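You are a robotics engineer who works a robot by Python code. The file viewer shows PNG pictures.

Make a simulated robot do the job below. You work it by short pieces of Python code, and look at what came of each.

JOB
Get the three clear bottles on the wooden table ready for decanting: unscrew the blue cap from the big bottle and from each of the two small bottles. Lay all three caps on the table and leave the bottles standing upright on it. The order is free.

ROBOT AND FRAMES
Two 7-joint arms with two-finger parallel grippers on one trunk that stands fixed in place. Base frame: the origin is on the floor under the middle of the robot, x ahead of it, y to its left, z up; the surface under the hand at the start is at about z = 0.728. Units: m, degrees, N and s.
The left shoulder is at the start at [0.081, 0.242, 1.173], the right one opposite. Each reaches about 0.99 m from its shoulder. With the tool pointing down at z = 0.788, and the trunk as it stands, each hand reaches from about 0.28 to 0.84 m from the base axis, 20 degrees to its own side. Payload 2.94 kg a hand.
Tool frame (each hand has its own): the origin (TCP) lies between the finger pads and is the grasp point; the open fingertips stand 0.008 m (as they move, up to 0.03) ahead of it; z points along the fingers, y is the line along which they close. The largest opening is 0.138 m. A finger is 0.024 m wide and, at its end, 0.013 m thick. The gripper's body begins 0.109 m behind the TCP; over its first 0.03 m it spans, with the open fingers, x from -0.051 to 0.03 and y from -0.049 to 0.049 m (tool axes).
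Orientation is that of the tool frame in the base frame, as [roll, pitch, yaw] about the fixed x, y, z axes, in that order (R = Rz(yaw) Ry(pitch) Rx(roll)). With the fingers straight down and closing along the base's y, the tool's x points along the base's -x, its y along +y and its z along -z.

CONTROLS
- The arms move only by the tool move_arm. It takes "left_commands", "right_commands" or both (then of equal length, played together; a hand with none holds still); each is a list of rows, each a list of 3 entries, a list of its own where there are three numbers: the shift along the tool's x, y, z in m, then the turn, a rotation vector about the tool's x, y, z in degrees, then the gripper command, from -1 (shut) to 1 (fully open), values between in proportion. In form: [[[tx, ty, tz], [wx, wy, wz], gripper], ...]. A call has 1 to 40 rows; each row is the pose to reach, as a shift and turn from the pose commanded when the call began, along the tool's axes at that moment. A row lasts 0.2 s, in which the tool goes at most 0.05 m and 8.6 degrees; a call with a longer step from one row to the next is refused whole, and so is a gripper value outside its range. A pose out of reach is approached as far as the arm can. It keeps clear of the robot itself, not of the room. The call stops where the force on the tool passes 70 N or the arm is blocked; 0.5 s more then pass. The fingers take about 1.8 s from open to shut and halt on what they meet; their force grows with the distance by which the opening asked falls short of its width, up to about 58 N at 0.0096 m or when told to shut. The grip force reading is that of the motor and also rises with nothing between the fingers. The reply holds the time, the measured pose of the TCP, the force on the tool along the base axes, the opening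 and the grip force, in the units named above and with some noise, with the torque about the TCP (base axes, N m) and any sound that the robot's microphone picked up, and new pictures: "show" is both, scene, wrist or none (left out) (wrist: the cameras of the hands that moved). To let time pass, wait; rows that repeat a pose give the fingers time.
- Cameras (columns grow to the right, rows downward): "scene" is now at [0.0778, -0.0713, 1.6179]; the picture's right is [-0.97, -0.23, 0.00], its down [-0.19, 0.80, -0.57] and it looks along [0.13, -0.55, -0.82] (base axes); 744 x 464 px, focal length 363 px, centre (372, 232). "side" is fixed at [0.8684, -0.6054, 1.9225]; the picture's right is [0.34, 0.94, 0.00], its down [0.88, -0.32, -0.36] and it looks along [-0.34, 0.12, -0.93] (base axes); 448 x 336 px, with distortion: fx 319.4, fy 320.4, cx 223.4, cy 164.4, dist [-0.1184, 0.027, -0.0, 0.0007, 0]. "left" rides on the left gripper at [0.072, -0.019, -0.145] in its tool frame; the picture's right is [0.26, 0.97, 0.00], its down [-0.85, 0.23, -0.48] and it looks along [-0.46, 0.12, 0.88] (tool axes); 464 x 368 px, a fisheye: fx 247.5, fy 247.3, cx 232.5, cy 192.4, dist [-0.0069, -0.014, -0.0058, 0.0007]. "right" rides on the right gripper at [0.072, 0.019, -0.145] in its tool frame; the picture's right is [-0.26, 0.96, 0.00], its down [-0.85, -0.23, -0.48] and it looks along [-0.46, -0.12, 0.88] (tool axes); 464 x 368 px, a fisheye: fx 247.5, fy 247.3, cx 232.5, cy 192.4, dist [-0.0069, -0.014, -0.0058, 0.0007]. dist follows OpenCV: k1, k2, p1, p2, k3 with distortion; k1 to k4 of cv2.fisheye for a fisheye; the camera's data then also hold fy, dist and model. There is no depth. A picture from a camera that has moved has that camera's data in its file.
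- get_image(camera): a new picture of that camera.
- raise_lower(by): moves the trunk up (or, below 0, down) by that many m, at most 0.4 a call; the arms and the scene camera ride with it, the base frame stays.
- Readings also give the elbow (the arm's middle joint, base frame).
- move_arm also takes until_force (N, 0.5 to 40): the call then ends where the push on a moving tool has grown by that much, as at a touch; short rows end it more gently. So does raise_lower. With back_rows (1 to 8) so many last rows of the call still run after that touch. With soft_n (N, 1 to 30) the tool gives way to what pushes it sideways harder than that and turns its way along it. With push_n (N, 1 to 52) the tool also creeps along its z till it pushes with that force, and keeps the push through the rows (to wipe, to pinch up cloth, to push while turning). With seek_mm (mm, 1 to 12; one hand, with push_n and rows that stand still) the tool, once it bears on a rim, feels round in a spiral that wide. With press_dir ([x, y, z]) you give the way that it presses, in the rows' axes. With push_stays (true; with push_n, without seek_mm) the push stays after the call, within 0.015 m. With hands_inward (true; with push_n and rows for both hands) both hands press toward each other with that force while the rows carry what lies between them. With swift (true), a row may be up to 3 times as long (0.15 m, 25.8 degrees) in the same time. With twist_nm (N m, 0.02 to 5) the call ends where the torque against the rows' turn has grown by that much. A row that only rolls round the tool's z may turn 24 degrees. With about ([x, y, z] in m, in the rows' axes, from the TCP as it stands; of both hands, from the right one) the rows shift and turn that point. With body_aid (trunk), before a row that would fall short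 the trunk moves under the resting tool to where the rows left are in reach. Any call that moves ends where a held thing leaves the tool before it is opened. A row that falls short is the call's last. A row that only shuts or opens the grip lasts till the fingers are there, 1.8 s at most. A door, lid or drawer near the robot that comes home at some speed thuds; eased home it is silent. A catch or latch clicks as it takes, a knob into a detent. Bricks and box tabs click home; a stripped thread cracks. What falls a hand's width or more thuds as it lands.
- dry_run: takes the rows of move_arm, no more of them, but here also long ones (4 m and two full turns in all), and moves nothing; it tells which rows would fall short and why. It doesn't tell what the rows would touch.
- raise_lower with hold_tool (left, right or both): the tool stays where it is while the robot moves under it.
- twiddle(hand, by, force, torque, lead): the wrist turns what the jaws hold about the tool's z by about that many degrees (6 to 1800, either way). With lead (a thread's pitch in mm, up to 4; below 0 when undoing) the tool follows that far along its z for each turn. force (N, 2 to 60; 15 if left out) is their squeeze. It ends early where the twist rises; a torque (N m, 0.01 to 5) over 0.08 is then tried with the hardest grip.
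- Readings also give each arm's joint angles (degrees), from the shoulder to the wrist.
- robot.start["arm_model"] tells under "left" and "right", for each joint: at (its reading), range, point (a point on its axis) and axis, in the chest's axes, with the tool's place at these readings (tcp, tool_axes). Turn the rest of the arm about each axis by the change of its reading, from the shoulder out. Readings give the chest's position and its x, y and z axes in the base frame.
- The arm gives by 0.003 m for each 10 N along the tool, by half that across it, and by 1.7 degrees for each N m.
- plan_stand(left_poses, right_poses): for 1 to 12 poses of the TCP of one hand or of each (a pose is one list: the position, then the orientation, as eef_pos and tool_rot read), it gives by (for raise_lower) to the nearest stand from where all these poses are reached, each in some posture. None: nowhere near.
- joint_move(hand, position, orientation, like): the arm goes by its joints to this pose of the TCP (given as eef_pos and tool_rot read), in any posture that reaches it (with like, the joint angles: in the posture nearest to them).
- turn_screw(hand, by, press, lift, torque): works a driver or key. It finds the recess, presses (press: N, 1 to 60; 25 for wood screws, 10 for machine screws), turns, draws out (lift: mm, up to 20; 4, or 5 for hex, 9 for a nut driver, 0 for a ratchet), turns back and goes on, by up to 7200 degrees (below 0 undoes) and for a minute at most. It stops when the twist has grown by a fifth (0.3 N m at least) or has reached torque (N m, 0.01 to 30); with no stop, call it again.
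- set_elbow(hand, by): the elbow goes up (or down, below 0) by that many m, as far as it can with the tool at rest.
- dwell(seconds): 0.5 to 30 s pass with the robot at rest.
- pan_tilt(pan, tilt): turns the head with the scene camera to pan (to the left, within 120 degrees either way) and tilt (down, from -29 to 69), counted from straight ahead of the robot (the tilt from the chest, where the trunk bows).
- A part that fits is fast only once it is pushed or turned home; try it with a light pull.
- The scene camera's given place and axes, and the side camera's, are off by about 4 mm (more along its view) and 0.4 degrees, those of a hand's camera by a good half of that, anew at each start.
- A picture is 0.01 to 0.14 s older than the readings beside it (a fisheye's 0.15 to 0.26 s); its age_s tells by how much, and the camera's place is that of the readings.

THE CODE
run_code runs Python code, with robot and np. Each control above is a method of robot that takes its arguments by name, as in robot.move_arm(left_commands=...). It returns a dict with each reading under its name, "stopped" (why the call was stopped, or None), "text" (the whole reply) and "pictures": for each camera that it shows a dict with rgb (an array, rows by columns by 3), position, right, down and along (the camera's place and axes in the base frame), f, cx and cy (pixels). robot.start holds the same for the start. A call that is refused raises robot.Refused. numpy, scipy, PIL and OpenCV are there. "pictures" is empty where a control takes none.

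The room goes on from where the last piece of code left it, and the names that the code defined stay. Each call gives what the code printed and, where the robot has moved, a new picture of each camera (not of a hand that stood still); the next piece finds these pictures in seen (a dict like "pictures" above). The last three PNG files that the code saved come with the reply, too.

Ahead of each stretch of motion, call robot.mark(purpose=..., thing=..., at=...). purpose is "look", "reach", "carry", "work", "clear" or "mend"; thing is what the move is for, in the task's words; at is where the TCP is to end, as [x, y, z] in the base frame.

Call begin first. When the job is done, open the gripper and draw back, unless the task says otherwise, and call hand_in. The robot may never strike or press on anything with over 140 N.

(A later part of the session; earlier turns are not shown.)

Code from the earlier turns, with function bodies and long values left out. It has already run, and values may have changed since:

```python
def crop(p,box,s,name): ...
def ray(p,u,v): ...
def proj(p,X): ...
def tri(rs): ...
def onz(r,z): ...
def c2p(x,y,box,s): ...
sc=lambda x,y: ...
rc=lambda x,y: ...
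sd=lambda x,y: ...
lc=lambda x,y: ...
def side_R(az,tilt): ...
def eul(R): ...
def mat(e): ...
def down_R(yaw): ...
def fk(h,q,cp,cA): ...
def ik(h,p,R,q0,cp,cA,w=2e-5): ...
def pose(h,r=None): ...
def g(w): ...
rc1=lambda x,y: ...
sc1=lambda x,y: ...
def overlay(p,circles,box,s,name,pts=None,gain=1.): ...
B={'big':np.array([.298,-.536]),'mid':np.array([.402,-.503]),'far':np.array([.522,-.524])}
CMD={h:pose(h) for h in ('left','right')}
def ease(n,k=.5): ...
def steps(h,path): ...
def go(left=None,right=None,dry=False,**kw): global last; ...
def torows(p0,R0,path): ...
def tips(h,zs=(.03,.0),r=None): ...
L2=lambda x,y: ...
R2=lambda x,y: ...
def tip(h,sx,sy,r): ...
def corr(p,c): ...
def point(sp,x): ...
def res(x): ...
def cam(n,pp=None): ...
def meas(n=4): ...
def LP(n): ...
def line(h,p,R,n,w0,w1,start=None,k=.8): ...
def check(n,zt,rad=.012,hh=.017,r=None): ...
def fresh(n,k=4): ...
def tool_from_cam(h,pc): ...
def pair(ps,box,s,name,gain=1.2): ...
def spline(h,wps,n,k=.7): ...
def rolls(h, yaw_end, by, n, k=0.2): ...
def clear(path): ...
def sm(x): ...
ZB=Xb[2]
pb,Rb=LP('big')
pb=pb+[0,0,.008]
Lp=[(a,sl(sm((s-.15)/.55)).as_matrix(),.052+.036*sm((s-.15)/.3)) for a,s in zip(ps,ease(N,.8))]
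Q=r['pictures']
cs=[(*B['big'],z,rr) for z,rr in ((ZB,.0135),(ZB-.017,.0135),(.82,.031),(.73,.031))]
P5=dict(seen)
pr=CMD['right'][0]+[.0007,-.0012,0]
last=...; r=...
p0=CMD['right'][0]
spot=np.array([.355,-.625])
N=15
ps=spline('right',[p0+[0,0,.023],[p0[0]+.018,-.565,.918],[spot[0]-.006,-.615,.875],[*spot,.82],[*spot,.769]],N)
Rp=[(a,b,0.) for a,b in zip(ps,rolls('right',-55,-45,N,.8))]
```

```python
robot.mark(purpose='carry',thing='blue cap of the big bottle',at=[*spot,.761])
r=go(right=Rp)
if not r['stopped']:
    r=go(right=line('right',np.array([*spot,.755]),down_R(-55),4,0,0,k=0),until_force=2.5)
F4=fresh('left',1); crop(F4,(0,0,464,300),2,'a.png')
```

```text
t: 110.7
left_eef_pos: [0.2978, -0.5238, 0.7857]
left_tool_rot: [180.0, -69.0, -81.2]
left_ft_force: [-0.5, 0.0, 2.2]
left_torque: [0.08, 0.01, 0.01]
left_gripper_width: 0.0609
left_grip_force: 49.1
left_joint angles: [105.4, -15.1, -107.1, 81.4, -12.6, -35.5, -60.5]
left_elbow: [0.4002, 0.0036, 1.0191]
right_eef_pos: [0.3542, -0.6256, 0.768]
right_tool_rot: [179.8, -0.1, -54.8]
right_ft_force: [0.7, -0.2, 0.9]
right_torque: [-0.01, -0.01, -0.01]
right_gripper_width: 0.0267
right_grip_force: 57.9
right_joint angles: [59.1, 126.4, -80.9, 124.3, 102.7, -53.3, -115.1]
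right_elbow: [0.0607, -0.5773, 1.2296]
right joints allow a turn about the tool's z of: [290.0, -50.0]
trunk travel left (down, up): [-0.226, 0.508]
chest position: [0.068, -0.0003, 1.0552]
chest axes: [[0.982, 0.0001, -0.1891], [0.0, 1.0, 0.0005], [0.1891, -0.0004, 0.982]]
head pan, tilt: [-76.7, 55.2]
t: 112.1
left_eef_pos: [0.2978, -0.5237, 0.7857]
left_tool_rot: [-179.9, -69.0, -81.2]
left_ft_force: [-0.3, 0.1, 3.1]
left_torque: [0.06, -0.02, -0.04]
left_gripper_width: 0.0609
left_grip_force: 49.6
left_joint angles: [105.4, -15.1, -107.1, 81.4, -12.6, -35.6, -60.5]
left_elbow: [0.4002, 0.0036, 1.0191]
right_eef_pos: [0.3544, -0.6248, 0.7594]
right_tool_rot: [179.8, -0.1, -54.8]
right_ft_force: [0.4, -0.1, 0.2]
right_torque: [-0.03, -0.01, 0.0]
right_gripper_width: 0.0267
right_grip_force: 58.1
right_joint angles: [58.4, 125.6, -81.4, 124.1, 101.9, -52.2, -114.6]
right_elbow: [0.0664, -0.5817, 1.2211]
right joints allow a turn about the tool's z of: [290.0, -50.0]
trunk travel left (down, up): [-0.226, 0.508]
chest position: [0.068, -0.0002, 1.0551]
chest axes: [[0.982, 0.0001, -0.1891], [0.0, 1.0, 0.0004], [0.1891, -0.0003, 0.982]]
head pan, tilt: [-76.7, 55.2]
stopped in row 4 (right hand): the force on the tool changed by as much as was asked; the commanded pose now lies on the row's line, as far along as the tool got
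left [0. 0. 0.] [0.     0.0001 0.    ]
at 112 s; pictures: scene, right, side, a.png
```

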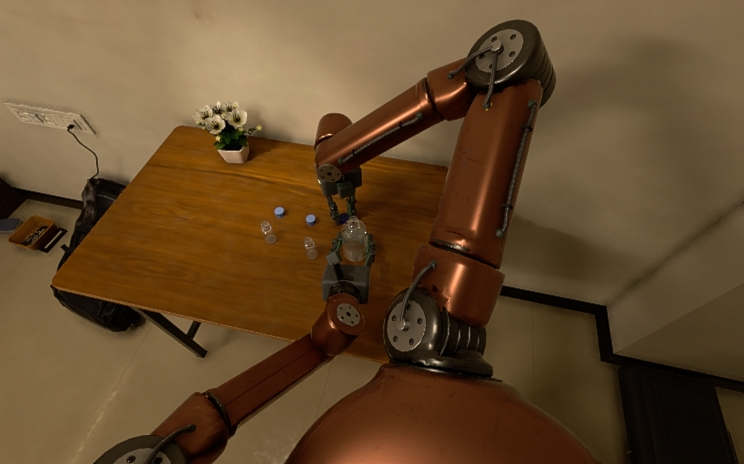

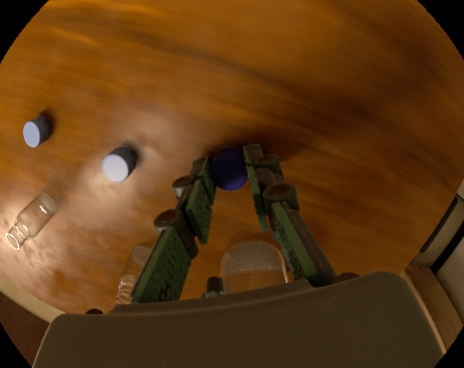

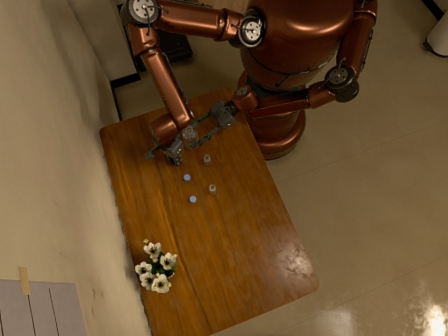

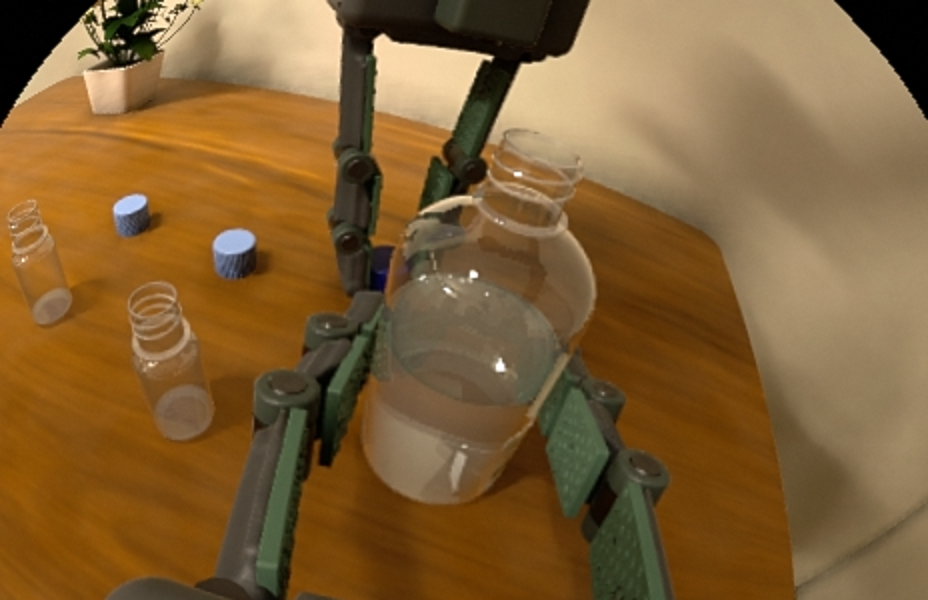

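```python
CMD['left']=pose('left'); CMD['right']=pose('right')
pa,Ra=CMD['left']; p0,R0=CMD['right']
Lp=line('left',pa-.14*Ra[:,2]+[0,0,.015],Ra,9,.088,.088)
Rp=line('right',p0+[.012,-.017,.18],R0,9,.048,.075)
print(clear([(pa,Ra,.088)]+Lp),clear(Rp))
d=robot.dry_run(left_commands=torows(pa,Ra,Lp),right_commands=torows(p0,R0,Rp))['text']; print(d)
if 'every row' in d:
    robot.mark(purpose='clear',thing='big bottle and its blue cap',at=Rp[-1][0].tolist())
    r=go([(pa,Ra,.088)]+Lp,[(p0,R0,.048)]+Rp)
    crop(fresh('scene',2),(245,180,395,280),7,'a.png')
```

```text
{'table': 0.038, 'far': 0.1505, 'mid': 0.0309, 'big': 0.0119} {'table': 0.013, 'far': 0.1343, 'mid': 0.0739, 'big': 0.0418}
every row is in reach
t: 115.3
left_eef_pos: [0.279, -0.3947, 0.8516]
left_tool_rot: [-179.8, -69.0, -81.3]
left_ft_force: [0.5, -1.2, -0.2]
left_torque: [-0.01, 0.01, 0.01]
left_gripper_width: 0.0878
left_grip_force: 0.0
left_joint angles: [111.7, 2.0, -106.7, 114.3, -11.2, -50.6, -62.0]
left_elbow: [0.4547, 0.0827, 1.0921]
right_eef_pos: [0.366, -0.6431, 0.9405]
right_tool_rot: [179.8, -0.1, -54.6]
right_ft_force: [-0.2, -0.2, 0.7]
right_torque: [0.01, 0.01, 0.03]
right_gripper_width: 0.0753
right_grip_force: 0.1
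right_joint angles: [67.7, 133.1, -64.3, 115.4, 117.6, -79.5, -123.5]
right_elbow: [0.0222, -0.5577, 1.2453]
left joints allow a turn about the tool's z of: [180.0, -110.0]
right joints allow a turn about the tool's z of: [310.0, -50.0]
trunk travel left (down, up): [-0.226, 0.508]
chest position: [0.0681, -0.0004, 1.0552]
chest axes: [[0.9819, 0.0001, -0.1892], [0.0, 1.0, 0.0006], [0.1892, -0.0006, 0.9819]]
head pan, tilt: [-76.7, 55.2]
scene [0. 0. 0.] [ 0.0001 -0.0003  0.0001]
at 115 s; pictures: scene, right, left, side, a.png
```

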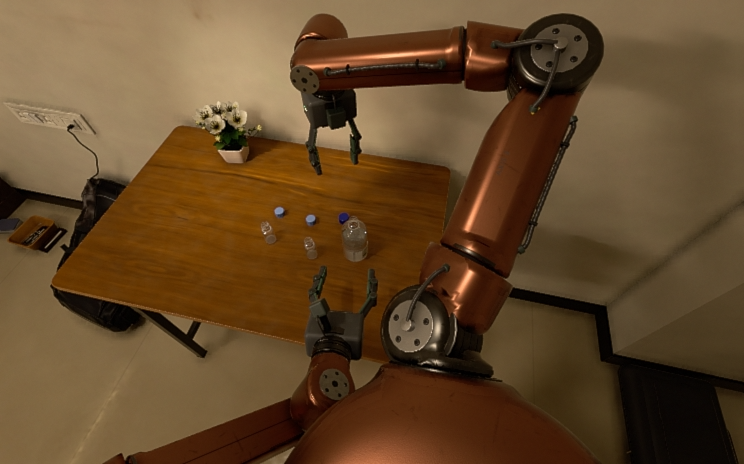

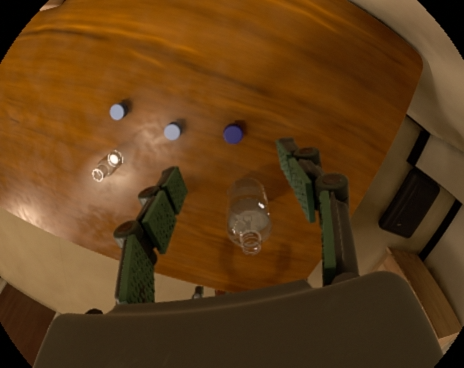

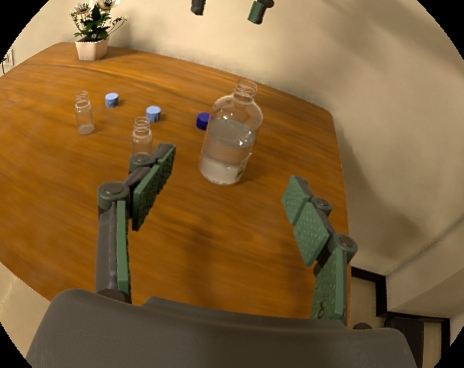

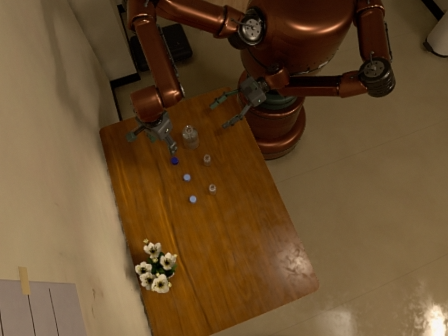

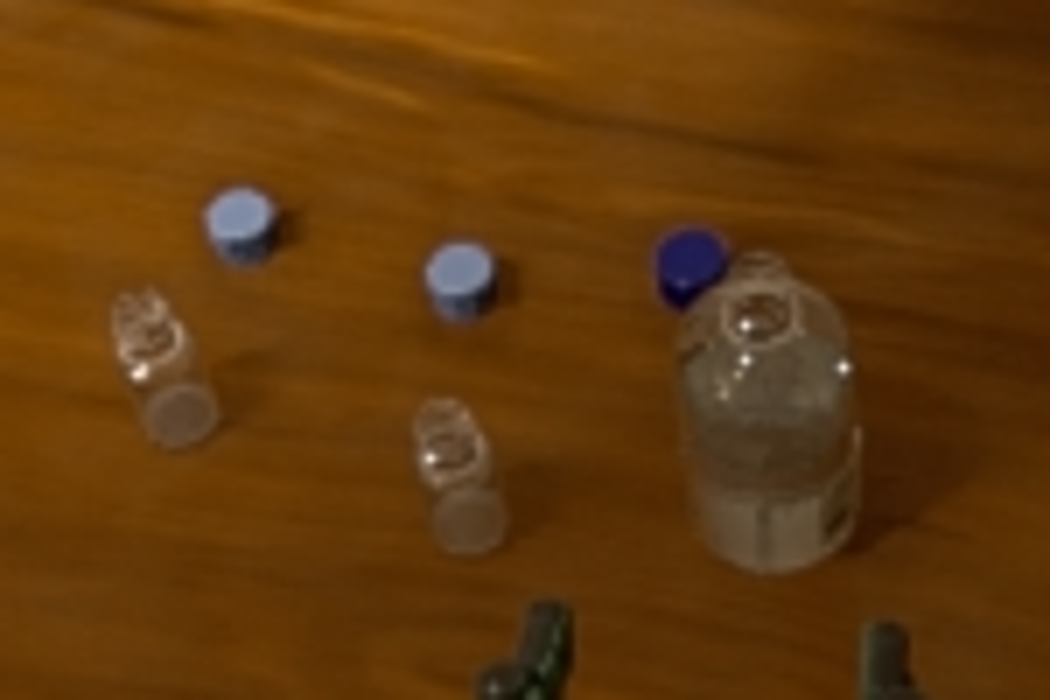

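Request:
hand_in()

```text
Handed in.
```

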